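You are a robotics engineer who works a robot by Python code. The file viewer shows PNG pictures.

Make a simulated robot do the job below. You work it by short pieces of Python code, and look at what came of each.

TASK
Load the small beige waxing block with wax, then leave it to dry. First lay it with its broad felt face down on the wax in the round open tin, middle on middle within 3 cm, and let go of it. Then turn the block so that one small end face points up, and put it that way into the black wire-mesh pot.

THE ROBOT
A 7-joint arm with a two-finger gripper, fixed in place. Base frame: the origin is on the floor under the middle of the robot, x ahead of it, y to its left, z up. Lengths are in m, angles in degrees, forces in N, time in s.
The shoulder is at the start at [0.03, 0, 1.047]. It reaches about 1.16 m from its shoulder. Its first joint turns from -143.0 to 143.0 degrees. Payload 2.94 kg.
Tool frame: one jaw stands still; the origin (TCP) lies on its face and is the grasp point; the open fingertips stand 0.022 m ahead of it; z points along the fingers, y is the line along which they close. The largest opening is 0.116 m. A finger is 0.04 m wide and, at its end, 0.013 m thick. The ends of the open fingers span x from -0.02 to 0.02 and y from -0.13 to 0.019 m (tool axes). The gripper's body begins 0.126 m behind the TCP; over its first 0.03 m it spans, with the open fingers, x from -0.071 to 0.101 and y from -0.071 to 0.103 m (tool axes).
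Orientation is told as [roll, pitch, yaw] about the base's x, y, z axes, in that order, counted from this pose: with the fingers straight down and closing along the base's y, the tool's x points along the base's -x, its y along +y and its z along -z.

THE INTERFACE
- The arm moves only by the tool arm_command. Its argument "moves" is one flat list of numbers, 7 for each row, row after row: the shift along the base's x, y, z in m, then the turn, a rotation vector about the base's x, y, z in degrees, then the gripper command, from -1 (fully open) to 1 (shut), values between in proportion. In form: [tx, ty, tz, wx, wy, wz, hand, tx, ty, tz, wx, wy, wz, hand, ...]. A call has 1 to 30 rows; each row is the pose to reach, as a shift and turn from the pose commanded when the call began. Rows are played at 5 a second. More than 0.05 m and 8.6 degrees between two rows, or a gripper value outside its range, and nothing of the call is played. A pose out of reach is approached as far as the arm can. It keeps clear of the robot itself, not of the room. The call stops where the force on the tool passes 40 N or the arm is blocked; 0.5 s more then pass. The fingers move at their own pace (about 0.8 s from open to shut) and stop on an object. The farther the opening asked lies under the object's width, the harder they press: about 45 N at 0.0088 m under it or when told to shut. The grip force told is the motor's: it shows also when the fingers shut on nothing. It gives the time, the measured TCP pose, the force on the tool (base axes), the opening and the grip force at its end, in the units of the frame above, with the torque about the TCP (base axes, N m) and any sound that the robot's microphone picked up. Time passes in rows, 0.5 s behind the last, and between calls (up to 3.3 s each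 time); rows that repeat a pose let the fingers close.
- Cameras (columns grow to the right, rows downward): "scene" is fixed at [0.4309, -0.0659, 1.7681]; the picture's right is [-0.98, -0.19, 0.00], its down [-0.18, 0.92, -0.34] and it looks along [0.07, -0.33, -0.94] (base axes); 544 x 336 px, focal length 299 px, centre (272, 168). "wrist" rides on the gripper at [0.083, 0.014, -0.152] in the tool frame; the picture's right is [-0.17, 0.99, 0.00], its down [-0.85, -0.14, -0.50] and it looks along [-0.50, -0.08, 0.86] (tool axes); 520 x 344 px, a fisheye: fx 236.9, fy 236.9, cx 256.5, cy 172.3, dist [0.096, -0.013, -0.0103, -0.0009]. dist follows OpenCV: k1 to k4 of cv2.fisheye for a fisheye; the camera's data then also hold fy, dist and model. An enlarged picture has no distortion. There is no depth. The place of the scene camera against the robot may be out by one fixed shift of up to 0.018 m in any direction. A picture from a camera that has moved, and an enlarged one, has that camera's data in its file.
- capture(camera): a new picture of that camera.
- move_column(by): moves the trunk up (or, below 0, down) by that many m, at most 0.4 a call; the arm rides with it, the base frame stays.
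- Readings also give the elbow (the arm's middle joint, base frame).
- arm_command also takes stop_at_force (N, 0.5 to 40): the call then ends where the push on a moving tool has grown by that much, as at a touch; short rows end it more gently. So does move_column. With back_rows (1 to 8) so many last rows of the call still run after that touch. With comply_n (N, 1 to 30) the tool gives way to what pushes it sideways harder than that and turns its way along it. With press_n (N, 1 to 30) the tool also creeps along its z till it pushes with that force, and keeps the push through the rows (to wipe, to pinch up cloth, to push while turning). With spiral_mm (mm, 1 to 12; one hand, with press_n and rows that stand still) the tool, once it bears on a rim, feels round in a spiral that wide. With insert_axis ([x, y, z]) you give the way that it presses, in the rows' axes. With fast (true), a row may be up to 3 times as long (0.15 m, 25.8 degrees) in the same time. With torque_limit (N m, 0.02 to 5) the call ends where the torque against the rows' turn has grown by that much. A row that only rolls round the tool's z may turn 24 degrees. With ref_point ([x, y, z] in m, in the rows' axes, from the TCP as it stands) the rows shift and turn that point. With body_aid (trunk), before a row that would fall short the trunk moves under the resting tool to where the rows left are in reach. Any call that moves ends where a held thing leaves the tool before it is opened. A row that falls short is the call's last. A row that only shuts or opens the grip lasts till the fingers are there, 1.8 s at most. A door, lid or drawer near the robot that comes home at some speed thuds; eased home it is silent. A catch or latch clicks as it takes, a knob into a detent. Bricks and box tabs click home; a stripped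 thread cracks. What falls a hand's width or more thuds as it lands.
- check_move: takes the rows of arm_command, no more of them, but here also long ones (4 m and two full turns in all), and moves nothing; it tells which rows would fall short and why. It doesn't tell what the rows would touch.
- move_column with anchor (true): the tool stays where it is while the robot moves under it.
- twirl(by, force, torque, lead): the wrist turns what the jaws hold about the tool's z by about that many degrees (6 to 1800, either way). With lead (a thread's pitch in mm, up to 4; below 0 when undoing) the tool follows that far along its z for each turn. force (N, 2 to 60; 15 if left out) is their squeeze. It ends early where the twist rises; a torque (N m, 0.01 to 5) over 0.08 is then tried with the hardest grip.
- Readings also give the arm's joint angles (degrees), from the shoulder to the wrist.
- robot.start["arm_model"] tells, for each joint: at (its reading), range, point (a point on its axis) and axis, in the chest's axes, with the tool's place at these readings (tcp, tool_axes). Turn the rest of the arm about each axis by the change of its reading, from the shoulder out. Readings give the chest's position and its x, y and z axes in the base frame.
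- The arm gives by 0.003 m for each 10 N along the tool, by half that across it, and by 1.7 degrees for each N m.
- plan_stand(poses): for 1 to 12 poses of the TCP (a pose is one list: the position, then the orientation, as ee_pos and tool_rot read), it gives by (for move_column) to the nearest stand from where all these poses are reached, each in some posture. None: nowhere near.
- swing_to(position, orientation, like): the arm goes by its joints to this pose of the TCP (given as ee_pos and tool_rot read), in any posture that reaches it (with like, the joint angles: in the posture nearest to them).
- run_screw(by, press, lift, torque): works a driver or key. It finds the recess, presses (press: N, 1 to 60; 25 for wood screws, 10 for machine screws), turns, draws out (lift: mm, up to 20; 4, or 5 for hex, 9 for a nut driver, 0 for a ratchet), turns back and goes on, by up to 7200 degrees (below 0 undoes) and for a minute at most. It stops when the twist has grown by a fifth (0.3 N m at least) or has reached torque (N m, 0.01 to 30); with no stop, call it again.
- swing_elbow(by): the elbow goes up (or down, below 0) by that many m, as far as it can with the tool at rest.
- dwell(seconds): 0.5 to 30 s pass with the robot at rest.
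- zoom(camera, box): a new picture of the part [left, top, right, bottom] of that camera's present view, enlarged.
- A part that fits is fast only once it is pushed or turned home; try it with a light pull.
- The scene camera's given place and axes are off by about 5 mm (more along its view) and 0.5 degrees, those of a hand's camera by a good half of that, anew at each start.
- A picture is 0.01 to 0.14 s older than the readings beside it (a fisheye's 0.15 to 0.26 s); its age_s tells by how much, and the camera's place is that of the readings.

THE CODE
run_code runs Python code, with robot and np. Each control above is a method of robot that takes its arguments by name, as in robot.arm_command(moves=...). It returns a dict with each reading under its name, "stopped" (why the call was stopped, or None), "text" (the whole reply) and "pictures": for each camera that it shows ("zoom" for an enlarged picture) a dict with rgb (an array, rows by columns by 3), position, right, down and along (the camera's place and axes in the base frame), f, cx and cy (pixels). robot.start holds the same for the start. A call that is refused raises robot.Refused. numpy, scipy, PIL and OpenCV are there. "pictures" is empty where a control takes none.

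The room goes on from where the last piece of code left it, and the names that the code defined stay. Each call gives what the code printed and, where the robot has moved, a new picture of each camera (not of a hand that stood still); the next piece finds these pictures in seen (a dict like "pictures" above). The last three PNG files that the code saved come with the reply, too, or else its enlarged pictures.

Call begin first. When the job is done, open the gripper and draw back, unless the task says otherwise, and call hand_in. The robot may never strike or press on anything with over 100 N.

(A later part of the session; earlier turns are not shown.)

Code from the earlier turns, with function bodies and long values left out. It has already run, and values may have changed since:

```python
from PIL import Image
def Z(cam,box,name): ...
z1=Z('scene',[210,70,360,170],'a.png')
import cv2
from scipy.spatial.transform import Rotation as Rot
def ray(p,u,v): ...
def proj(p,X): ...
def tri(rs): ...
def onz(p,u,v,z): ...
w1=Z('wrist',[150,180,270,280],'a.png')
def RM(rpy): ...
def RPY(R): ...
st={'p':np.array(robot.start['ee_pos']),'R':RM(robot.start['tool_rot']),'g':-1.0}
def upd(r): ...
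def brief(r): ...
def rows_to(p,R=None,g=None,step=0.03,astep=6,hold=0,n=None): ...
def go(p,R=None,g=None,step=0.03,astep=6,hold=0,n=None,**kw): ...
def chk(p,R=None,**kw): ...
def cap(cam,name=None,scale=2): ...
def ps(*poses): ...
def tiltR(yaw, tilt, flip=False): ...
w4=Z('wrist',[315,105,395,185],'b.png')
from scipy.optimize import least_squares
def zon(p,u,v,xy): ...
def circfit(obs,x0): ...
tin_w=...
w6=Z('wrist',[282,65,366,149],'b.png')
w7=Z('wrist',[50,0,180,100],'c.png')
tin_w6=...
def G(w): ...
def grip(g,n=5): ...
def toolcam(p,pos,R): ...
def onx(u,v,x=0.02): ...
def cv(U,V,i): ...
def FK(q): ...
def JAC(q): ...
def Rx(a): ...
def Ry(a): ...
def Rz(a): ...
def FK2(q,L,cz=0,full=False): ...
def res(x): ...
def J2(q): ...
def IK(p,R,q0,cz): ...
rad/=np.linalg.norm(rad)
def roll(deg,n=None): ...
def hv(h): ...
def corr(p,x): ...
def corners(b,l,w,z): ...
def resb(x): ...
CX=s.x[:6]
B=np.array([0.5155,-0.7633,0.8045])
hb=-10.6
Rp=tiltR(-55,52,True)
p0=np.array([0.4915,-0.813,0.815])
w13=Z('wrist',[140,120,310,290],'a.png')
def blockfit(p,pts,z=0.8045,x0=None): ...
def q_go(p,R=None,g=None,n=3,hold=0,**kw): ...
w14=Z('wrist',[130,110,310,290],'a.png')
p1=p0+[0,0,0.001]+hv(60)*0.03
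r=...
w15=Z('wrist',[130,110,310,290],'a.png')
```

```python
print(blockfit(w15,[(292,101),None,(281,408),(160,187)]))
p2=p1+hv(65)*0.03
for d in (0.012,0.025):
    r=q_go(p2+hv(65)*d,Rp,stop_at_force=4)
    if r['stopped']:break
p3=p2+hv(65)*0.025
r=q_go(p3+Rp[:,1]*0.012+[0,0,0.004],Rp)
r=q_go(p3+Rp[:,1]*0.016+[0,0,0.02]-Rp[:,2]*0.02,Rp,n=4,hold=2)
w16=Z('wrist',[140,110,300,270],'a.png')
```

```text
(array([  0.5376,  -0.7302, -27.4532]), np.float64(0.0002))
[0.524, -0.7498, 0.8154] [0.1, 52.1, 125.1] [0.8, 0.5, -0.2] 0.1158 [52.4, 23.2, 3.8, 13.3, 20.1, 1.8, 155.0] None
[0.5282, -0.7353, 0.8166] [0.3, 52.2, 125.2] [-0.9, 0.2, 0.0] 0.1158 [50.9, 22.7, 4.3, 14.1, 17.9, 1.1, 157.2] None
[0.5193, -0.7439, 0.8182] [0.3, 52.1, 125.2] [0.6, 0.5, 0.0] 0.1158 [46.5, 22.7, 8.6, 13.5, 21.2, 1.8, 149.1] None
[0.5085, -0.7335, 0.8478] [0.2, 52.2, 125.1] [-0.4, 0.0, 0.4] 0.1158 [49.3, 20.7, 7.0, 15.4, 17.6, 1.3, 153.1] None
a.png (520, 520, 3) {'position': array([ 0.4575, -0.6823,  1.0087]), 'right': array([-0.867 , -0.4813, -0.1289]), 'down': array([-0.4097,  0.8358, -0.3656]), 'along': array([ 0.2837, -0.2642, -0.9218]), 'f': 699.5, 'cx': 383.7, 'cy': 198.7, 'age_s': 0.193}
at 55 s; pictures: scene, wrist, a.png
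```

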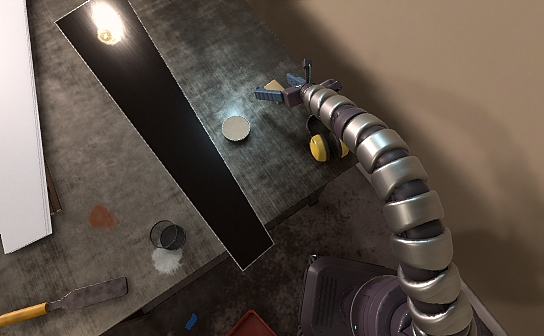

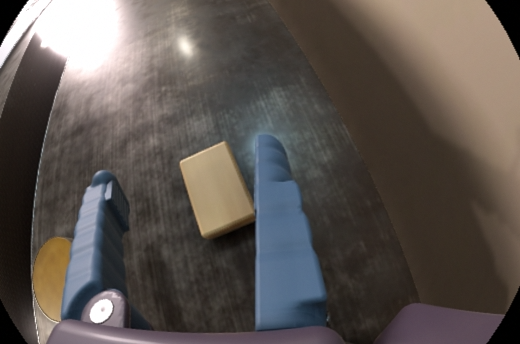

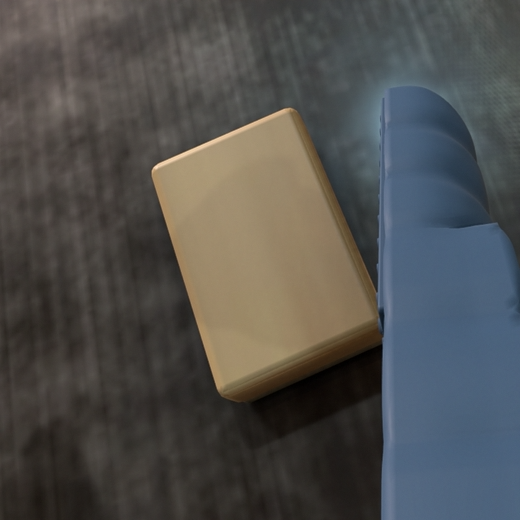

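```python
b,e=blockfit(w16,[(292,108),None,(221,394),(153,170)]);print(b,e)
B=np.array([b[0],b[1],0.8045]);hb=b[2]
Rg=tiltR(hb,50,True)
pg=np.array([B[0],B[1],0.813])+Rg[:,1]*0.027-hv(hb)*0.003
print(pg,[ps((pg+rad*e,Rg)) for e in (0,0.02,0.04,0.06)])
r=q_go(st['p']+[0,0,0.015],Rp,n=3)
pre=pg+Rg[:,1]*0.012+[0,0,0.045]-hv(hb)*0.015
r=q_go(pre,Rg,n=10,hold=2)
r=q_go(pre,Rg,n=2,hold=1)
w17=Z('wrist',[140,110,300,270],'a.png')
```

```text
[  0.5523  -0.7122 -38.3812] 0.0007
[ 0.53318426 -0.73150255  0.813     ] [0.0, 0.0, 0.0, 0.0]
[0.5092, -0.733, 0.8645] [-0.5, 52.3, 124.5] [0.4, 0.2, -0.2] 0.1158 [52.0, 20.2, 4.7, 15.5, 16.7, 1.6, 156.7] None
[0.514, -0.7332, 0.8586] [-0.2, 50.0, 141.4] [-0.3, -0.2, 0.7] 0.1158 [38.3, 22.6, 18.7, 9.7, 32.0, 10.8, 118.3] None
[0.514, -0.7306, 0.8584] [-0.3, 50.0, 141.4] [-0.2, 0.1, 0.0] 0.1158 [38.2, 22.5, 18.7, 9.8, 32.0, 10.7, 118.2] None
a.png (520, 520, 3) {'position': array([ 0.4563, -0.7026,  1.0212]), 'right': array([-0.6962, -0.7061, -0.1295]), 'down': array([-0.6411,  0.6927, -0.3303]), 'along': array([ 0.323 , -0.1469, -0.9349]), 'f': 699.5, 'cx': 383.7, 'cy': 198.7, 'age_s': 0.173}
at 60 s; pictures: scene, wrist, a.png
```

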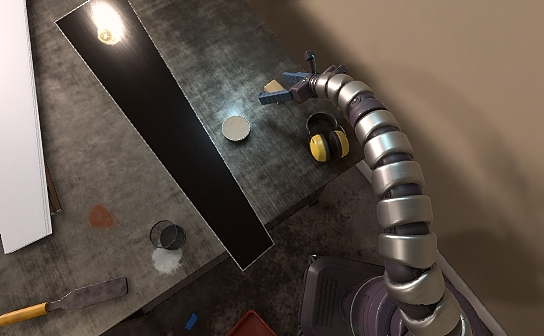

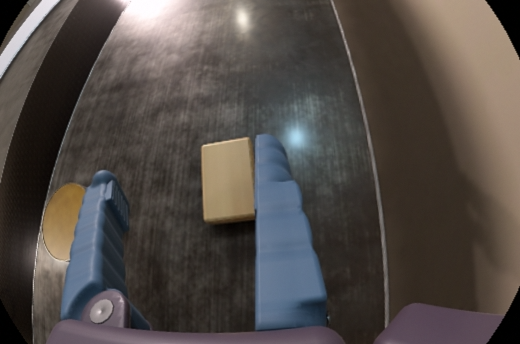

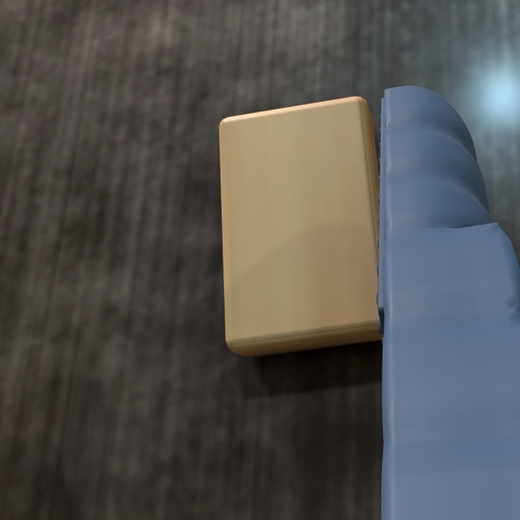

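```python
print(blockfit(w17,[(364,98),None,(227,346),(221,121)]))
for s_ in (0.75,0.5,0.25,0.0):
    r=q_go(pg+Rg[:,1]*0.011+s_*(np.array([0,0,0.045])-hv(hb)*0.015),Rg,stop_at_force=4)
    if r['stopped']:break
w18=Z('wrist',[140,110,300,270],'a.png')
```

```text
(array([  0.5512,  -0.7134, -38.7836]), np.float64(0.0007))
[0.5174, -0.7325, 0.8465] [-0.3, 50.0, 141.3] [0.1, -0.3, -0.8] 0.1158 [37.5, 23.2, 19.0, 9.4, 33.5, 10.8, 117.5] None
[0.5215, -0.7349, 0.8373] [-0.4, 50.0, 141.3] [0.4, -0.3, 0.7] 0.1158 [37.0, 23.9, 19.1, 8.9, 35.1, 11.0, 116.9] None
[0.5229, -0.7384, 0.8229] [-0.4, 50.0, 141.3] [-0.5, -0.1, 0.3] 0.1158 [36.5, 24.8, 19.3, 8.2, 36.9, 11.3, 116.3] None
[0.5279, -0.7408, 0.8142] [-0.5, 50.1, 141.3] [0.1, -0.6, 0.7] 0.1158 [36.1, 25.5, 19.2, 7.6, 38.4, 11.4, 116.3] None
a.png (520, 520, 3) {'position': array([ 0.4692, -0.7119,  0.9759]), 'right': array([-0.6955, -0.7066, -0.1301]), 'down': array([-0.6415,  0.6922, -0.3306]), 'along': array([ 0.3237, -0.1465, -0.9347]), 'f': 699.5, 'cx': 383.7, 'cy': 198.7, 'age_s': 0.183}
at 64 s; pictures: scene, wrist, a.png
```

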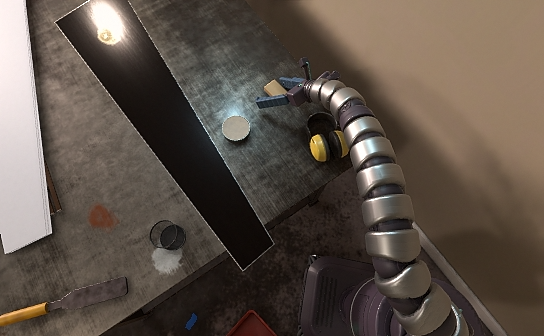

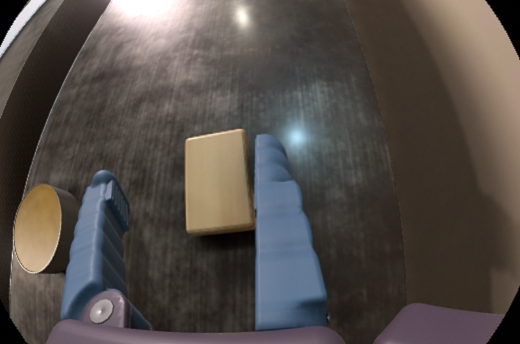

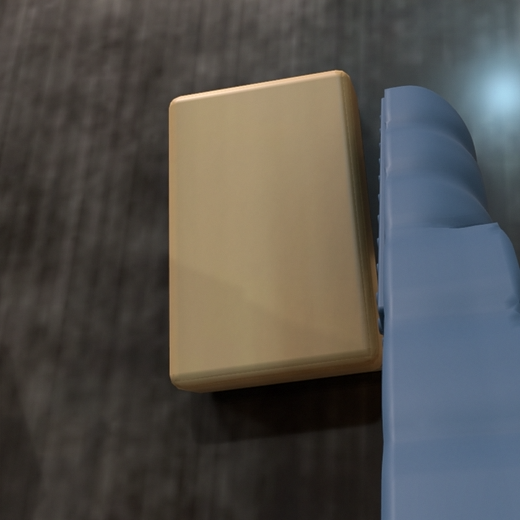

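```python
b,e=blockfit(w18,[(346,72),(379,361),(172,381),(170,101)]);print(b,e)
B=np.array([b[0],b[1],0.8045]);hb=b[2];Rg=tiltR(hb,50,True)
pg=np.array([B[0],B[1],0.8125])+Rg[:,1]*0.027-hv(hb)*0.003
r=q_go(pg+Rg[:,1]*0.002,Rg,stop_at_force=4)
def ramp(w0,w1,n=6,hold=3):
    m=[]
    for w in list(np.linspace(w0,w1,n+1)[1:])+[w1]*hold: m+=[0,0,0,0,0,0,G(w)]
    r=robot.arm_command(moves=m);st['g']=G(w1);st['last']=r;brief(r);return r
r=ramp(0.116,0.066,5,1)
r=ramp(0.066,0.046,5,4)
w19=Z('wrist',[140,110,300,270],'a.png')
```

```text
[  0.5513  -0.714  -38.2536] 0.0016
[0.5323, -0.7346, 0.8106] [0.2, 49.6, 141.8] [-0.5, 0.5, 0.2] 0.1158 [36.0, 25.3, 19.0, 8.1, 37.5, 10.9, 116.5] None
{'time_s': 67.7, 'stopped': None, 'ee_pos': [0.5309, -0.7346, 0.8135], 'tool_rot': [0.1, 49.9, 141.6], 'ft_force': [-0.5, -0.4, -0.4], 'ft_torque': [-0.01, -0.03, -0.01], 'gripper_width': 0.066, 'gripper_force': 0.2, 'joint angles': [35.8, 25.2, 19.2, 8.2, 38.0, 10.9, 116.0], 'elbow': [0.2636, -0.4007, 1.0997]}
['mean force: [0.01, 0.09, 0.07]', "joints allow a turn about the tool's z of: [60.0, -310.0]"]
{'time_s': 70.3, 'stopped': None, 'ee_pos': [0.5324, -0.7359, 0.812], 'tool_rot': [0.4, 49.9, 141.8], 'ft_force': [0.6, 0.5, -0.3], 'ft_torque': [0.01, -0.01, -0.05], 'gripper_width': 0.0536, 'gripper_force': 43.1, 'joint angles': [35.7, 25.2, 19.1, 8.2, 37.9, 10.8, 116.2], 'elbow': [0.2642, -0.3988, 1.0998]}
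['mean force: [-0.13, 0.05, -0.08]', "joints allow a turn about the tool's z of: [60.0, -310.0]"]
a.png (520, 520, 3) {'position': array([ 0.4751, -0.7053,  0.974 ]), 'right': array([-0.6977, -0.7057, -0.1232]), 'down': array([-0.6426,  0.6925, -0.3278]), 'along': array([ 0.3167, -0.1495, -0.9366]), 'f': 699.5, 'cx': 383.7, 'cy': 198.7, 'age_s': 0.166}
at 70 s; pictures: scene, wrist, a.png
```

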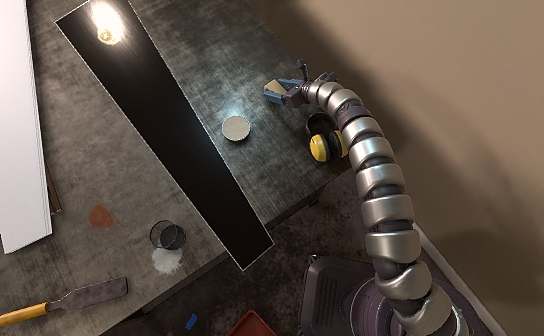

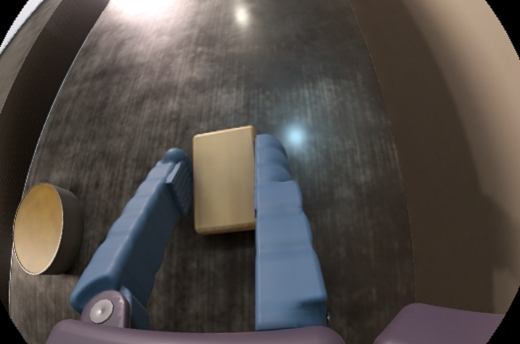

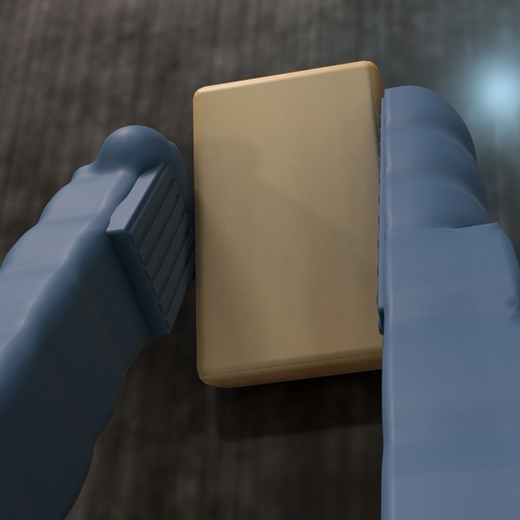

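```python
upd(st['last']); pgrip=st['p'].copy(); Rgrip=st['R'].copy()
b,e=blockfit(w19,[(374,62),None,(200,376),(195,91)]);print(b,e)
Bt=Rgrip.T@(np.array([b[0],b[1],0.8045])-pgrip);print('block top centre in tool',Bt)
r=q_go(pg+[0,0,0.02],Rg,n=4)
r=q_go(pg+[0,0,0.09],Rg,n=6,hold=2)
w20=Z('wrist',[140,110,300,270],'a.png')
W4=cap('wrist','b.png')
```

```text
[  0.5513  -0.7146 -38.7223] 0.0006
block top centre in tool [-0.0046544  -0.02846868  0.00591785]
[0.5305, -0.7324, 0.8326] [-0.1, 50.1, 141.7] [-0.2, -0.5, -0.7] 0.0536 [36.5, 24.2, 18.9, 8.6, 35.5, 11.0, 117.4] None
[0.5295, -0.7325, 0.9021] [-0.1, 50.1, 141.9] [-0.6, 0.7, -0.4] 0.0536 [39.6, 22.0, 16.5, 8.6, 25.8, 12.1, 127.5] None
a.png (520, 520, 3) {'position': array([ 0.4718, -0.7031,  1.0651]), 'right': array([-0.6915, -0.711 , -0.1279]), 'down': array([-0.6463,  0.6881, -0.3299]), 'along': array([ 0.3226, -0.1454, -0.9353]), 'f': 699.5, 'cx': 383.7, 'cy': 198.7, 'age_s': 0.173}
at 73 s; pictures: scene, wrist, a.png, b.png
```

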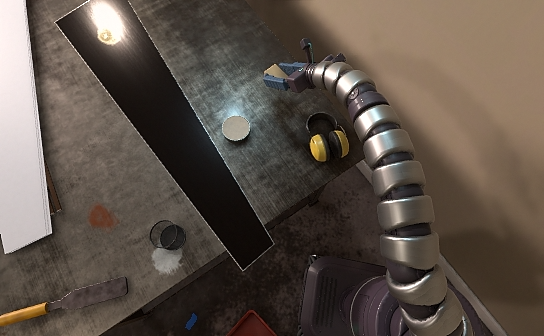

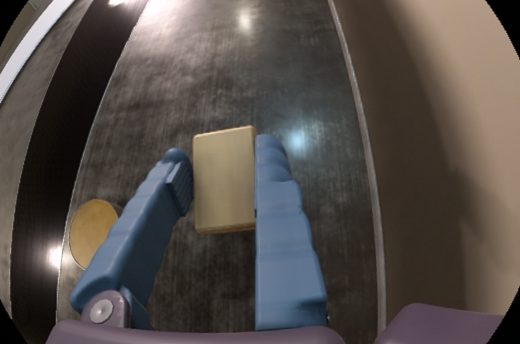

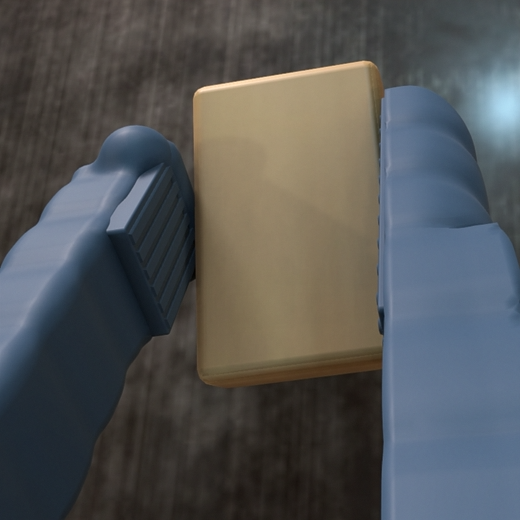

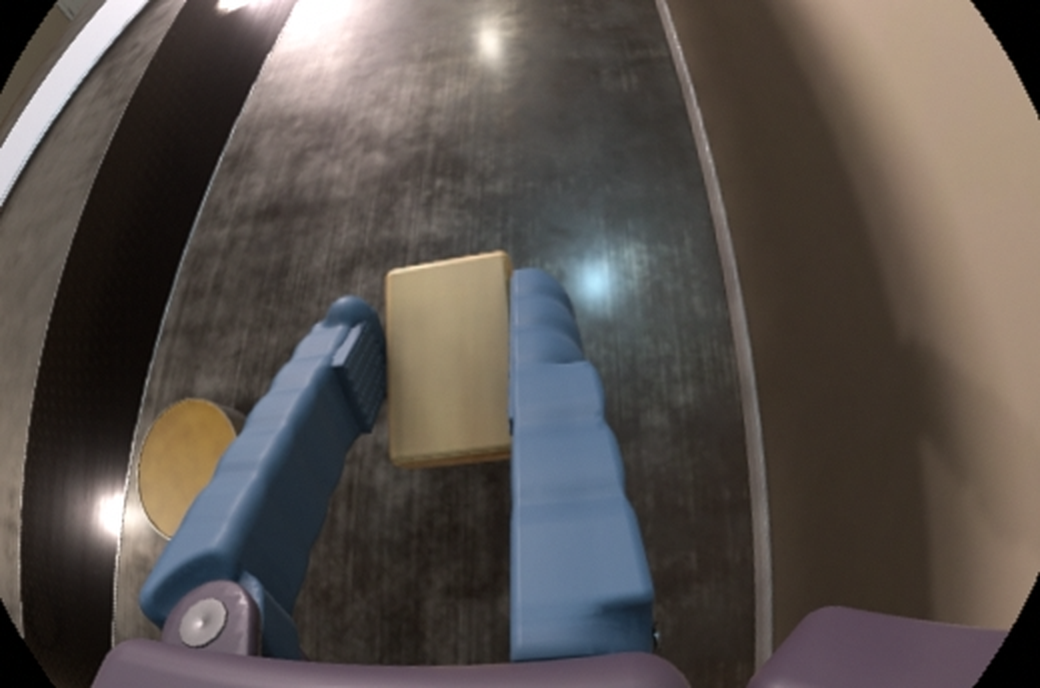

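```python
tf,e=circfit([(corr(w4,CX),tin_w),(corr(w6,CX),tin_w6)],[0.65,-0.52,0.82,0.05]);print(tf,e)
TIN=tf[:3].copy()
ht=-53;Rt=tiltR(ht,50,True)
Bt=np.array([-0.0047,-0.0275,0.0059])
def tcp_for(top,R): return np.array(top)-R@Bt
pt=tcp_for(TIN+[0,0,0.0245],Rt);print(pt)
r=chk(pt+[0,0,0.06],Rt,step=0.015,astep=3)
if 'short' not in r['text']:
    r=q_go(pt+[0,0,0.06],Rt,n=16,hold=2)
    r=q_go(pt+[0,0,0.04],Rt,n=4,hold=2)
    w21=Z('wrist',[140,110,300,290],'a.png')
    z10=Z('scene',[200,85,290,155],'b.png')
```

```text
[ 0.66365047 -0.52680994  0.81026155  0.04950656] 0.002832591181858121
[ 0.64078614 -0.54216305  0.84215441]
would fall short: row 12, 13, 14, 15 (row 12: joint 7 at its end (1 is at the shoulder); short by 0.015 m and 1.0 degrees; another posture of the arm reaches the last pose; with body_aid the robot looks for a place from which the rows are in reach)
at 73 s; pictures: scene, wrist
```

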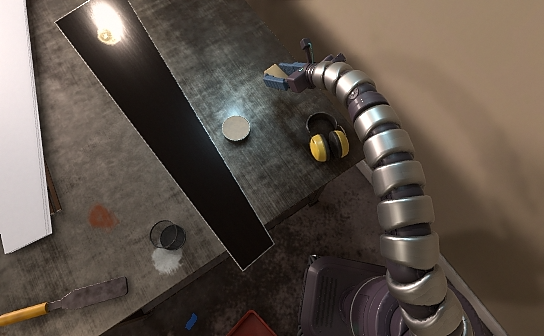

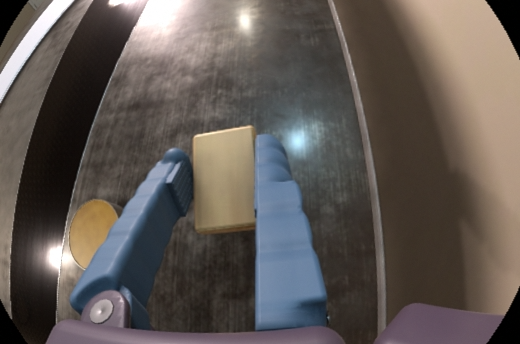

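```python
for h in (-50,-47,-44,-40,-35):
    R=tiltR(h,50,True);p=tcp_for(TIN+[0,0,0.0245],R)
    print(h,robot.check_move(moves=rows_to(p+[0,0,0.05],R,n=16))['text'][:110])
cup_s=[(357,255),(365,285),(385,303),(410,305)]
print([ (onz(z1,*c,0.825)+[0.012,0,0]).round(3) for c in cup_s])
print('wire end',tri([ray(corr(w7,CX),390,150),ray(corr(w1,CX),414,22)]))
print('cup end', tri([ray(corr(w7,CX),372,247),ray(corr(w1,CX),375,30)]))
w22=Z('scene',[295,105,365,170],'a.png')
```

```text
-50 would fall short: row 14, 15, 16 (row 14: joint 7 at its end (1 is at the shoulder); short by 0.014 m and 1.0 
-47 would fall short: row 16 (row 16: joint 7 at its end (1 is at the shoulder); short by 0.01 m and 0.0 degrees; 
-44 every row is in reach
-40 every row is in reach
-35 every row is in reach
[array([ 0.395, -0.499,  0.825]), array([ 0.382, -0.468,  0.825]), array([ 0.359, -0.453,  0.825]), array([ 0.334, -0.456,  0.825])]
wire end (array([ 0.35656987, -0.55840162,  0.71475979]), [0.0119, 0.0119])
cup end (array([ 0.35728951, -0.59465352,  0.7230921 ]), [0.001, 0.001])
a.png (336, 544, 3) {'position': array([ 0.4309, -0.0659,  1.7681]), 'right': array([-0.9809, -0.1946,  0.    ]), 'down': array([-0.1833,  0.9242, -0.335 ]), 'along': array([ 0.0652, -0.3286, -0.9422]), 'f': 1547.6, 'cx': -27.8, 'cy': 325.7, 'age_s': 0.028}
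at 73 s; pictures: scene, wrist, a.png
```

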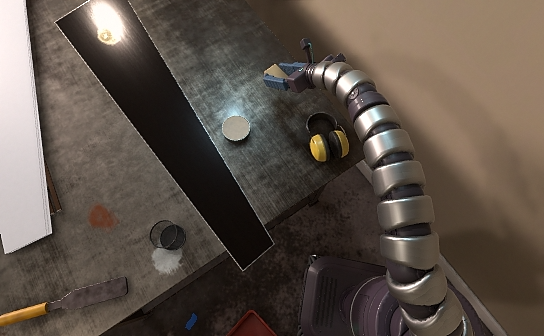

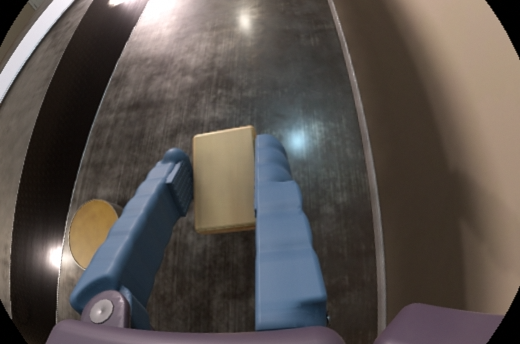

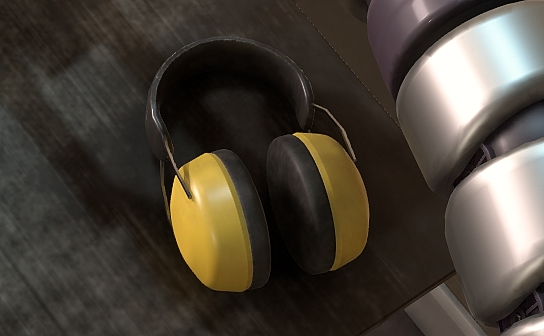

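```python
ht=-42;Rt=tiltR(ht,50,True)
pt=tcp_for(TIN+[0,0,0.0245],Rt);print(pt)
r=q_go(pt+[0,0,0.06],Rt,n=16,hold=2)
r=q_go(pt+[0,0,0.035],Rt,n=4,hold=2)
w21=Z('wrist',[140,110,310,290],'a.png')
z10=Z('scene',[200,85,310,165],'b.png')
for h in (-42,-46,-50):
  for t in (62,68,72):
    R=tiltR(h,t,True);p=TIN+[0,0,0.03]+R[:,1]*0.027-hv(h)*0.045
    print(h,t,robot.check_move(moves=rows_to(p,R,n=10))['text'][:130])
```

```text
[ 0.64413573 -0.54624369  0.84215441]
[0.645, -0.5453, 0.9006] [-0.2, 49.7, 138.0] [-0.9, -0.6, -0.6] 0.0536 [46.0, 16.3, -4.2, 19.3, 26.9, 1.5, 158.9] None
[0.6436, -0.5467, 0.879] [-0.1, 49.9, 138.1] [-0.2, 0.3, -1.0] 0.0536 [42.5, 16.9, -0.8, 19.7, 25.3, 0.2, 155.9] None
a.png (520, 520, 3) {'position': array([ 0.5884, -0.511 ,  1.0405]), 'right': array([-0.7373, -0.6632, -0.1285]), 'down': array([-0.5995,  0.7301, -0.3278]), 'along': array([ 0.3112, -0.1646, -0.936 ]), 'f': 611.7, 'cx': 356.4, 'cy': 173.8, 'age_s': 0.186}
b.png (336, 544, 3) {'position': array([ 0.4309, -0.0659,  1.7681]), 'right': array([-0.9809, -0.1946,  0.    ]), 'down': array([-0.1833,  0.9242, -0.335 ]), 'along': array([ 0.0652, -0.3286, -0.9422]), 'f': 1257.5, 'cx': 343.4, 'cy': 348.6, 'age_s': 0.041}
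-42 62 every row is in reach
-42 68 every row is in reach
-42 72 every row is in reach
-46 62 every row is in reach
-46 68 every row is in reach
-46 72 every row is in reach
-50 62 every row is in reach
-50 68 every row is in reach
-50 72 every row is in reach
at 79 s; pictures: scene, wrist, a.png, b.png
```

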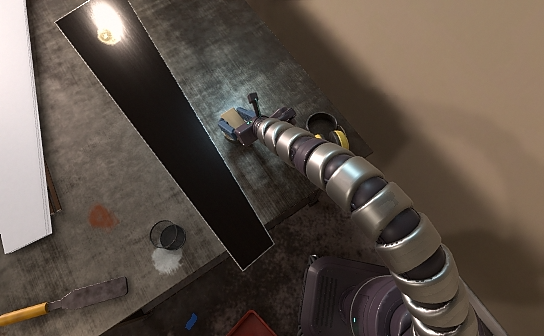

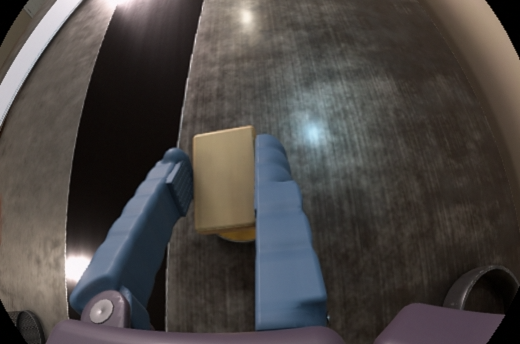

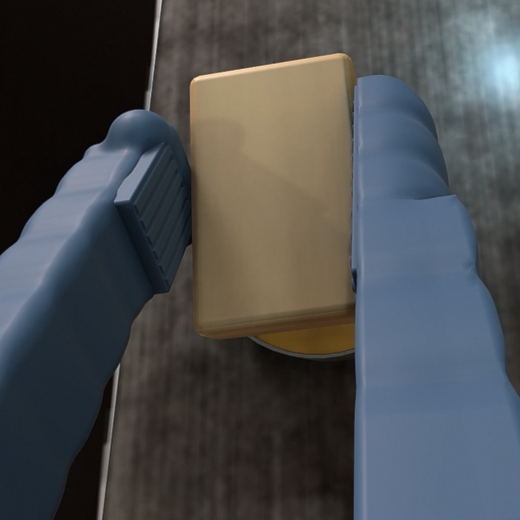

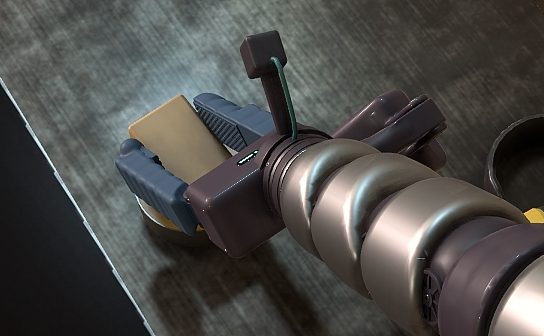

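```python
q=corr(w21,CX)
for uv in [(250,338),(275,353),(310,360),(335,359),(355,354)]:
    X=onz(q,*uv,TIN[2]);print(X.round(4),np.linalg.norm(X[:2]-TIN[:2]).round(4))
def overlay(p,pts,name):
    im=p['rgb'].copy();q=corr(p,CX)
    for X in pts:
        u,v=proj(q,X);cv2.circle(im,(int(round(u)),int(round(v))),2,(255,0,0),-1)
    Image.fromarray(im).save(name)
overlay(w21,[TIN+0.0495*hv(a) for a in range(0,360,10)],'a.png')
for h in (-45,-48,-51):
    R=tiltR(h,50,True);p=tcp_for(TIN+[0,0,0.0245],R)
    print(h,robot.check_move(moves=rows_to(p,R,n=6))['text'][:110])
```

```text
[ 0.6553 -0.4774  0.8103] 0.0501
[ 0.6441 -0.48    0.8103] 0.0507
[ 0.6323 -0.4871  0.8103] 0.0505
[ 0.6256 -0.4937  0.8103] 0.0505
[ 0.6212 -0.4999  0.8103] 0.0503
-45 every row is in reach
-48 every row is in reach
-51 every row is in reach
at 79 s; pictures: scene, wrist, a.png
```

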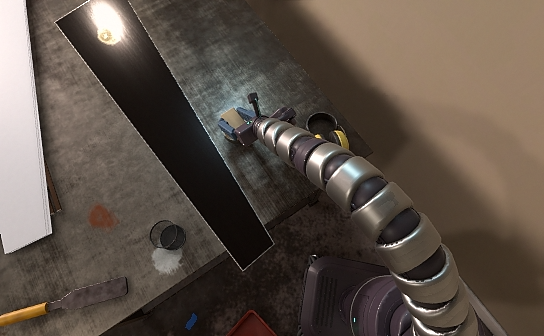

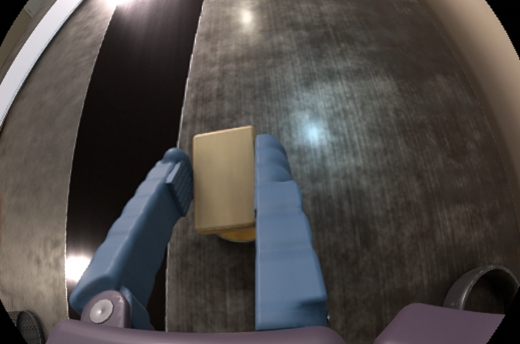

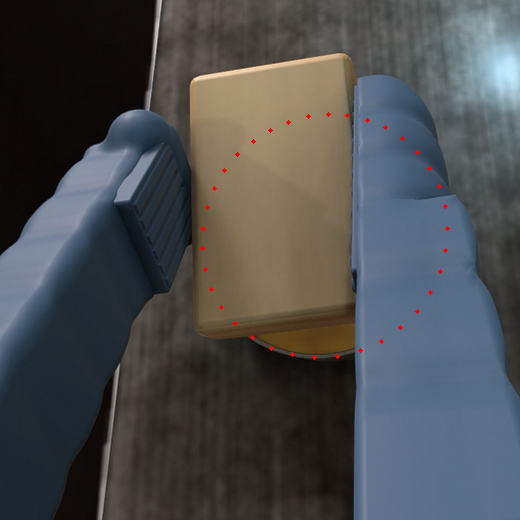

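```python
ht=-48;Rt=tiltR(ht,50,True)
pt=tcp_for(TIN+[-0.0005,0.0005,0.0245],Rt);print(pt)
r=q_go(pt+[0,0,0.025],Rt,n=6,hold=1)
r=q_go(pt+[0,0,0.012],Rt,n=3,hold=1,stop_at_force=3)
r=q_go(pt+[0,0,0.006],Rt,n=3,hold=1,stop_at_force=3)
if not r['stopped']:
    r=q_go(pt+[0,0,-0.006],Rt,n=8,stop_at_force=3)
d=robot.dwell(seconds=1);brief(d)
w23=Z('wrist',[140,110,310,290],'a.png')
z11=Z('scene',[205,95,275,150],'b.png')
```

```text
[ 0.64171125 -0.54359738  0.84215441]
[0.6402, -0.5448, 0.8663] [0.0, 50.4, 132.3] [-0.7, -0.7, -1.0] 0.0536 [55.8, 18.2, -16.0, 19.1, 46.0, -1.2, 159.8] None
[0.6403, -0.5436, 0.8543] [0.4, 50.1, 132.5] [0.7, 0.0, -1.1] 0.0536 [53.9, 18.7, -14.6, 19.3, 48.7, -1.7, 155.4] None
[0.641, -0.5429, 0.8491] [0.4, 50.1, 132.5] [0.8, -0.4, -0.4] 0.0536 [54.7, 18.9, -15.3, 19.1, 47.9, -1.8, 156.9] None
[0.6418, -0.5445, 0.8404] [0.0, 49.8, 131.6] [0.2, -0.7, 0.3] 0.0536 [51.8, 19.3, -12.6, 19.2, 50.1, -2.2, 152.0] stopped in row 7: the force on the tool changed by as much as was asked; the commanded pose now lies on the row's line, as far along as the tool got
{'time_s': 87.5, 'stopped': None, 'ee_pos': [0.6418, -0.5443, 0.8404], 'tool_rot': [0.0, 49.7, 131.6], 'ft_force': [-0.1, 0.0, 0.1], 'ft_torque': [0.0, 0.0, 0.01], 'gripper_width': 0.0536, 'gripper_force': 43.0, 'joint angles': [51.8, 19.3, -12.6, 19.2, 50.1, -2.2, 152.0], 'elbow': [0.3736, -0.2586, 1.1976]}
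['mean force: [0.06, -0.09, 0.12]']
a.png (520, 520, 3) {'position': array([ 0.5897, -0.5059,  1.0035]), 'right': array([-0.8086, -0.5745, -0.1268]), 'down': array([-0.5131,  0.7941, -0.3256]), 'along': array([ 0.2877, -0.1982, -0.9369]), 'f': 611.7, 'cx': 356.4, 'cy': 173.8, 'age_s': 0.179}
b.png (336, 544, 3) {'position': array([ 0.4309, -0.0659,  1.7681]), 'right': array([-0.9809, -0.1946,  0.    ]), 'down': array([-0.1833,  0.9242, -0.335 ]), 'along': array([ 0.0652, -0.3286, -0.9422]), 'f': 1829.0, 'cx': 467.5, 'cy': 446.0, 'age_s': 0.034}
at 87 s; pictures: scene, wrist, a.png, b.png
```

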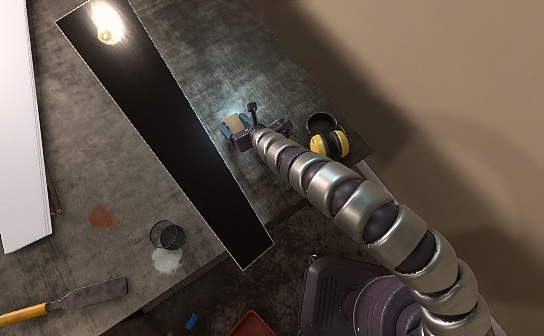

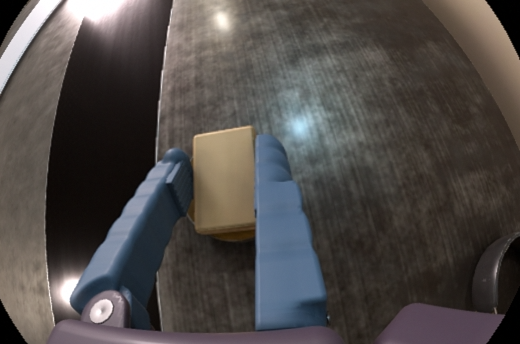

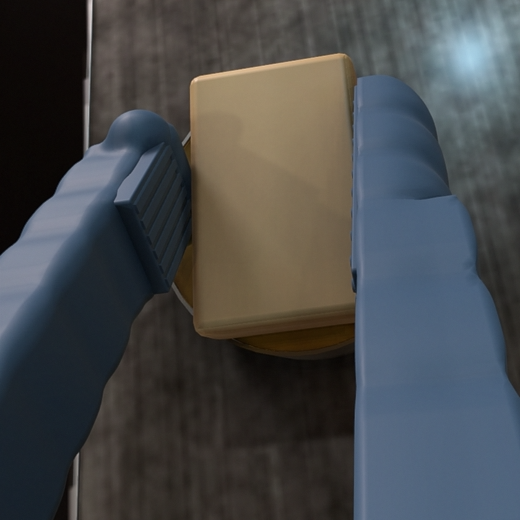

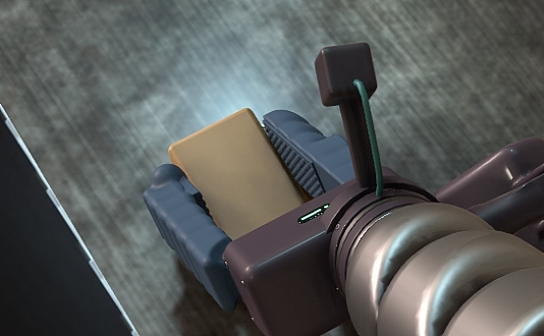

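```python
upd(d); pplace=st['p'].copy()
r=ramp(0.046,0.085,6,2)
r=q_go(pplace+Rt[:,1]*0.010+[0,0,0.003],Rt,n=3)
r=q_go(pplace+Rt[:,1]*0.012+[0,0,0.02]-Rt[:,2]*0.02,Rt,n=4)
r=q_go(pplace+Rt[:,1]*0.02+[0,0,0.01]-Rt[:,2]*0.12,Rt,n=8,hold=2)
d=robot.dwell(seconds=3)
w24=Z('wrist',[170,75,280,185],'a.png')
z12=Z('scene',[211,108,261,145],'b.png')
```

```text
{'time_s': 89.8, 'stopped': None, 'ee_pos': [0.6413, -0.5436, 0.8407], 'tool_rot': [0.1, 49.9, 131.8], 'ft_force': [0.0, -0.9, -0.4], 'ft_torque': [0.01, 0.02, -0.02], 'gripper_width': 0.0851, 'gripper_force': 0.0, 'joint angles': [52.9, 19.3, -13.6, 19.2, 48.5, -2.2, 154.6], 'elbow': [0.3741, -0.256, 1.1958]}
['mean force: [-0.08, -0.17, -0.03]', "joints allow a turn about the tool's z of: [110.0, -330.0]"]
[0.634, -0.5497, 0.8437] [0.5, 50.3, 132.4] [-0.1, -0.2, -0.5] 0.0851 [61.7, 18.5, -20.6, 18.3, 51.1, -0.8, 159.4] None
[0.6227, -0.5401, 0.8738] [-0.2, 50.1, 132.2] [0.5, 0.3, 0.6] 0.0851 [74.5, 15.8, -31.4, 16.8, 62.4, 2.0, 162.7] None
[0.5652, -0.4883, 0.9262] [0.0, 50.1, 132.4] [0.0, 0.4, 1.3] 0.0851 [68.2, 8.6, -36.9, 23.2, 125.3, 7.9, 116.7] None
a.png (520, 520, 3) {'position': array([ 0.5114, -0.4499,  1.089 ]), 'right': array([-0.802 , -0.5835, -0.1271]), 'down': array([-0.5206,  0.7873, -0.3302]), 'along': array([ 0.2927, -0.1987, -0.9353]), 'f': 1042.4, 'cx': 411.2, 'cy': 461.8, 'age_s': 0.185}
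b.png (336, 544, 3) {'position': array([ 0.4309, -0.0659,  1.7681]), 'right': array([-0.9809, -0.1946,  0.    ]), 'down': array([-0.1833,  0.9242, -0.335 ]), 'along': array([ 0.0652, -0.3286, -0.9422]), 'f': 2718.8, 'cx': 598.9, 'cy': 544.9, 'age_s': 0.04}
at 98 s; pictures: scene, wrist, a.png, b.png
```

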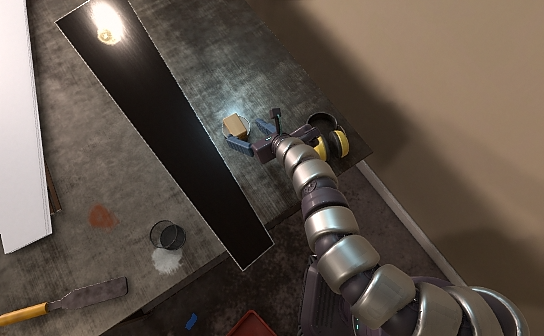

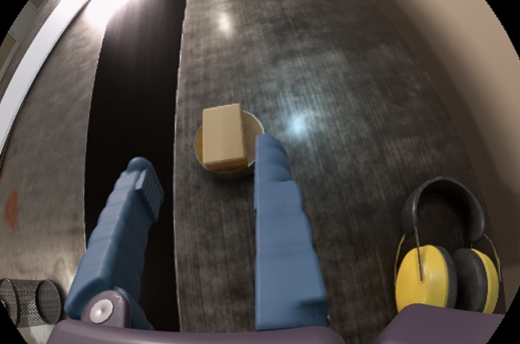

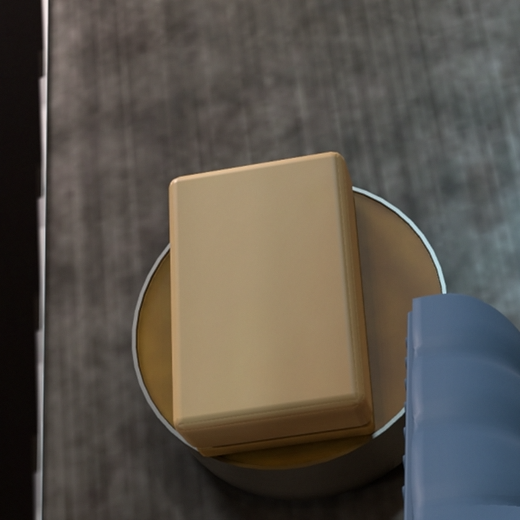

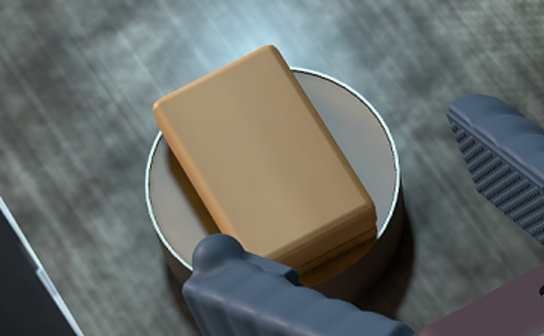

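```python
upd(d);print(d['text'])
rim24=[(133,340),(140,290),(165,250),(150,402),(190,445),(360,188),(400,212),(430,252),(446,290),(385,428)]
q=corr(w24,CX)
def circ_z(p,pts,z,x0):
    s=least_squares(lambda x:[np.linalg.norm(onz(p,u,v,z)[:2]-x[:2])-x[2] for u,v in pts],x0);return s.x.round(4),np.abs(s.fun).max().round(4)
print('tin',circ_z(q,rim24,TIN[2],[0.66,-0.52,0.05]))
b2,e=blockfit(w24,[(339,153),(360,401),(177,424),(171,181)],z=0.833,x0=[0.66,-0.52,-48]);print('block',b2,e)
w25=Z('wrist',[0,265,80,340],'a.png')
```

```text
time_s: 97.6
ee_pos: [0.5651, -0.4886, 0.9266]
tool_rot: [-0.2, 50.0, 132.1]
ft_force: [-0.7, 0.0, 0.1]
mean force: [-0.07, 0.06, 0.03]
ft_torque: [-0.04, -0.03, 0.0]
gripper_width: 0.0851
gripper_force: 0.0
joint angles: [68.1, 8.6, -36.8, 23.3, 125.0, 7.9, 116.8]
elbow: [0.3358, -0.1297, 1.2291]
trunk travel left (down, up): [-0.091, 0.399]
chest position: [0.0013, -0.001, 0.9966]
chest axes: [[1.0, 0.0, -0.0015], [0.0, 1.0, 0.0012], [0.0015, -0.0012, 1.0]]
tin (array([ 0.6622, -0.5273,  0.0495]), np.float64(0.0007))
block [  0.6631  -0.5254 -48.4674] 0.0004
a.png (520, 520, 3) {'position': array([ 0.5114, -0.4499,  1.089 ]), 'right': array([-0.802 , -0.5835, -0.1271]), 'down': array([-0.5206,  0.7873, -0.3302]), 'along': array([ 0.2927, -0.1987, -0.9353]), 'f': 312.0, 'cx': 668.9, 'cy': -149.3, 'age_s': 0.185}
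at 98 s; pictures: a.png
```

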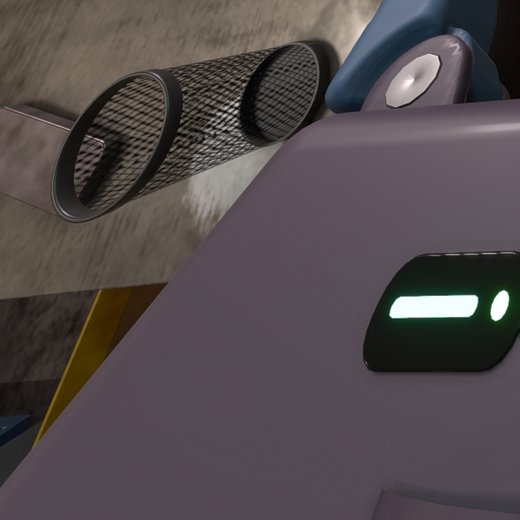

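```python
Ra=tiltR(-30,45,True)
r=chk([0.64,-0.38,1.02],Ra,n=12)
if 'short' not in r['text']:
    r=q_go([0.64,-0.38,1.02],Ra,n=12,hold=1)
    r=roll(-90)
    W5=cap('wrist','a.png')
    r=roll(-90)
```

```text
every row is in reach
[0.6416, -0.3797, 1.0218] [0.0, 45.1, 149.9] [0.1, 0.0, 0.1] 0.0851 [56.1, 7.5, -24.3, 21.8, 81.0, 10.3, 133.5] None
every row is in reach
{'time_s': 104.0, 'stopped': None, 'ee_pos': [0.6407, -0.3796, 1.0205], 'tool_rot': [45.1, 0.1, -120.0], 'ft_force': [0.4, 0.2, 0.3], 'ft_torque': [-0.03, 0.01, -0.01], 'gripper_width': 0.0851, 'gripper_force': 0.0, 'joint angles': [61.2, 6.8, -28.1, 20.9, 86.8, 11.8, 44.1], 'elbow': [0.3256, -0.1002, 1.3168]}
["joints allow a turn about the tool's z of: [120.0, -220.0]"]
every row is in reach
{'time_s': 106.9, 'stopped': None, 'ee_pos': [0.6405, -0.38, 1.0207], 'tool_rot': [0.0, -44.8, -29.7], 'ft_force': [-0.1, -0.5, -0.7], 'ft_torque': [0.03, 0.02, -0.01], 'gripper_width': 0.0851, 'gripper_force': 0.1, 'joint angles': [61.7, 6.8, -28.3, 20.7, 86.1, 12.0, -45.2], 'elbow': [0.3255, -0.1029, 1.3174]}
["joints allow a turn about the tool's z of: [220.0, -130.0]"]
at 107 s; pictures: scene, wrist, a.png
```

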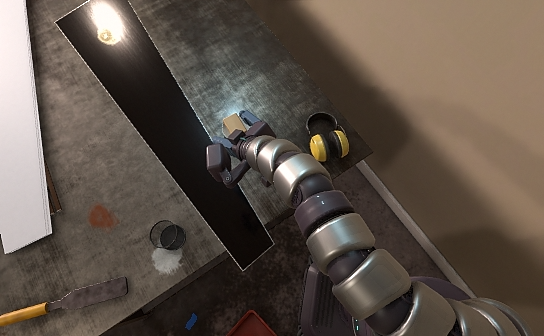

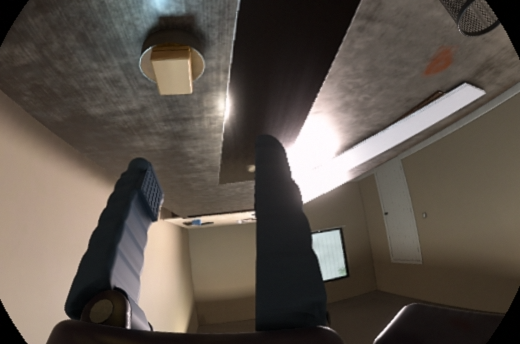

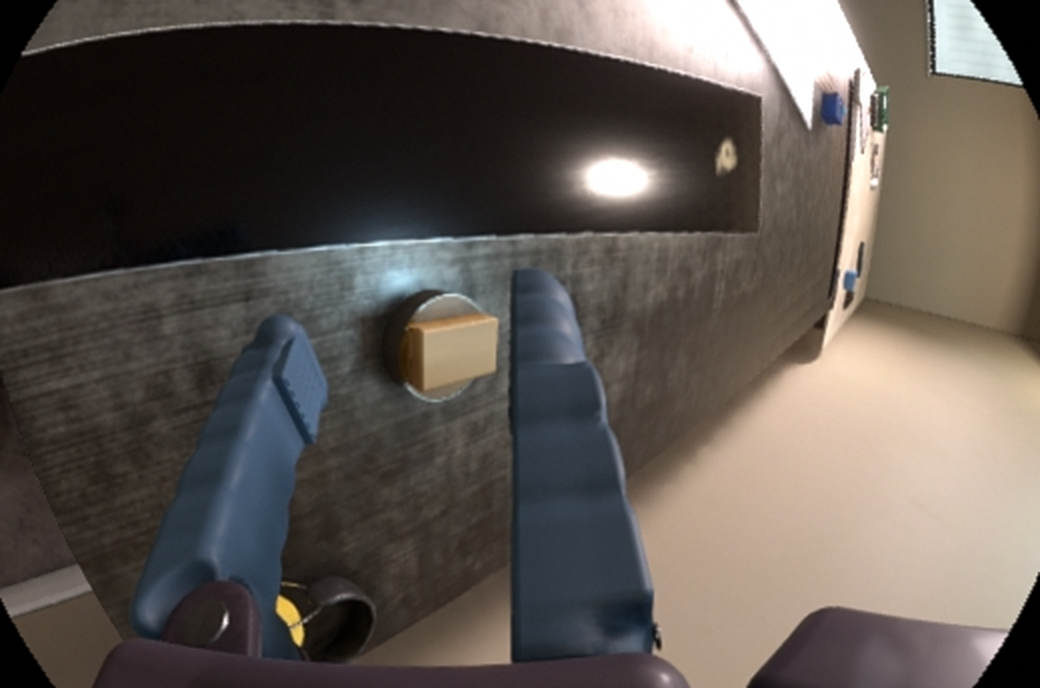

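```python
w26=Z('wrist',[132,25,212,105],'c.png')
r=robot.move_column(by=0.10,anchor=True);upd(r);brief(r)
try:
    r=robot.swing_elbow(by=0.06);upd(r);brief(r)
except Exception as ex: print(ex)
POT=np.array([0.775,-0.115,0.875])
Rq=tiltR(-9,22)
ph=POT+[-0.06,0.06,0.10]
r=chk(ph,Rq,n=16)
if 'short' not in r['text']:
    r=q_go(ph,Rq,n=16,hold=3)
```

```text
c.png (520, 520, 3) {'position': array([ 0.5025, -0.283 ,  1.0718]), 'right': array([0.5933, 0.7966, 0.116 ]), 'down': array([ 0.1464, -0.2486,  0.9575]), 'along': array([ 0.7916, -0.5511, -0.2641]), 'f': 1141.7, 'cx': 730.8, 'cy': 853.3, 'age_s': 0.176}
{'time_s': 109.0, 'stopped': None, 'ee_pos': [0.6412, -0.3799, 1.0201], 'tool_rot': [0.2, -44.8, -30.1], 'ft_force': [-0.6, 0.9, -0.5], 'ft_torque': [0.0, 0.03, 0.0], 'gripper_width': 0.0851, 'gripper_force': 0.0, 'joint angles': [57.1, 9.8, -29.7, 23.2, 110.8, 9.2, -68.8], 'elbow': [0.3477, -0.115, 1.3617]}
{'time_s': 110.9, 'stopped': None, 'ee_pos': [0.643, -0.3802, 1.0221], 'tool_rot': [0.3, -44.8, -30.1], 'ft_force': [0.2, 0.3, 0.0], 'ft_torque': [0.01, 0.05, -0.01], 'gripper_width': 0.0851, 'gripper_force': 0.1, 'joint angles': [41.8, 11.5, -11.7, 25.2, 107.4, 4.3, -92.6], 'elbow': [0.3427, -0.1572, 1.3963]}
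['out of reach, approached as far as the arm can: row 1']
every row is in reach
[0.7131, -0.0531, 0.974] [-0.1, -22.0, -9.0] [-0.1, -0.8, 0.3] 0.0851 [38.3, 13.0, -28.9, 15.4, 46.4, 15.7, -4.4] None
at 115 s; pictures: scene, wrist, c.png
```

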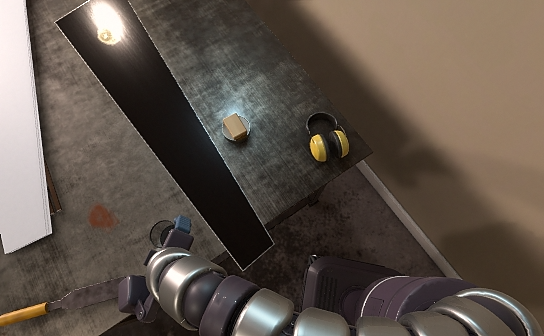

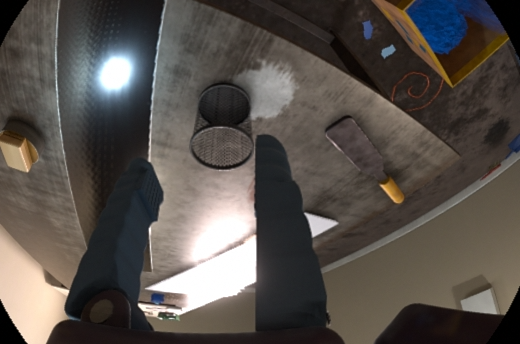

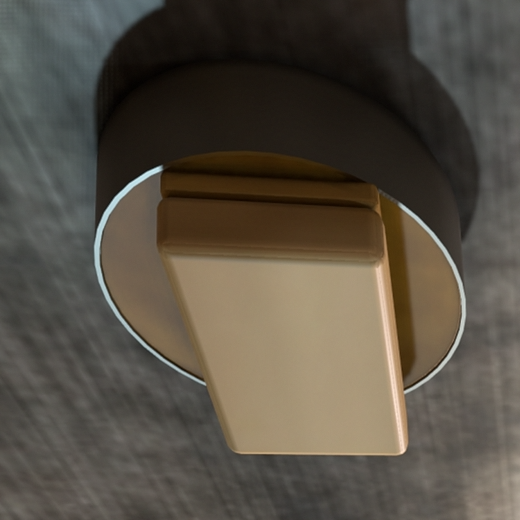

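```python
w27=Z('wrist',[172,76,272,176],'a.png')
ph2=POT+[0.03,0.08,0.12]
r=chk(ph2,Rq,n=8)
if 'short' not in r['text']:
    r=q_go(ph2,Rq,n=8,hold=3)
    c=proj(cap('wrist'),POT-[0,0,0.035]);print(c)
    w28=Z('wrist',[int(c[0]-55),max(0,int(c[1]-55)),int(c[0]+55),max(0,int(c[1]-55))+110],'b.png')
for t in (15,18,20,22,25,30):
    R=tiltR(-9,t);p=POT+[0,0.027,0.025]
    print(t,[ps((p+hv(-9)*e,R)) for e in (0,0.02,0.04,0.06,0.08)])
```

```text
a.png (520, 520, 3) {'position': array([ 0.5816, -0.0171,  1.0833]), 'right': array([0.309 , 0.949 , 0.0618]), 'down': array([ 0.5693, -0.2366,  0.7873]), 'along': array([ 0.7618, -0.2082, -0.6134]), 'f': 1145.5, 'cx': 440.6, 'cy': 501.1, 'age_s': 0.18}
every row is in reach
[0.8037, -0.0338, 0.9938] [0.0, -22.0, -9.0] [0.5, -0.2, -0.1] 0.0851 [35.5, 22.0, -22.7, 4.3, 10.2, 23.0, 17.9] None
[177.20024433  70.49699307]
b.png (520, 520, 3) {'position': array([6.739e-01, 1.100e-03, 1.103e+00]), 'right': array([0.3098, 0.9489, 0.0608]), 'down': array([ 0.5703, -0.2366,  0.7866]), 'along': array([ 0.7608, -0.2091, -0.6144]), 'f': 833.4, 'cx': 597.9, 'cy': 688.3, 'age_s': 0.171}
15 [0.0, 0.0, 0.1, 0.1, None]
18 [0.0, 0.0, 0.1, 0.1, None]
20 [0.0, 0.0, 0.0, 0.1, 0.1]
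22 [0.0, 0.0, 0.0, 0.1, 0.1]
25 [0.0, 0.0, 0.0, 0.0, 0.1]
30 [0.0, 0.0, 0.0, 0.0, 0.0]
at 118 s; pictures: scene, wrist, a.png, b.png
```

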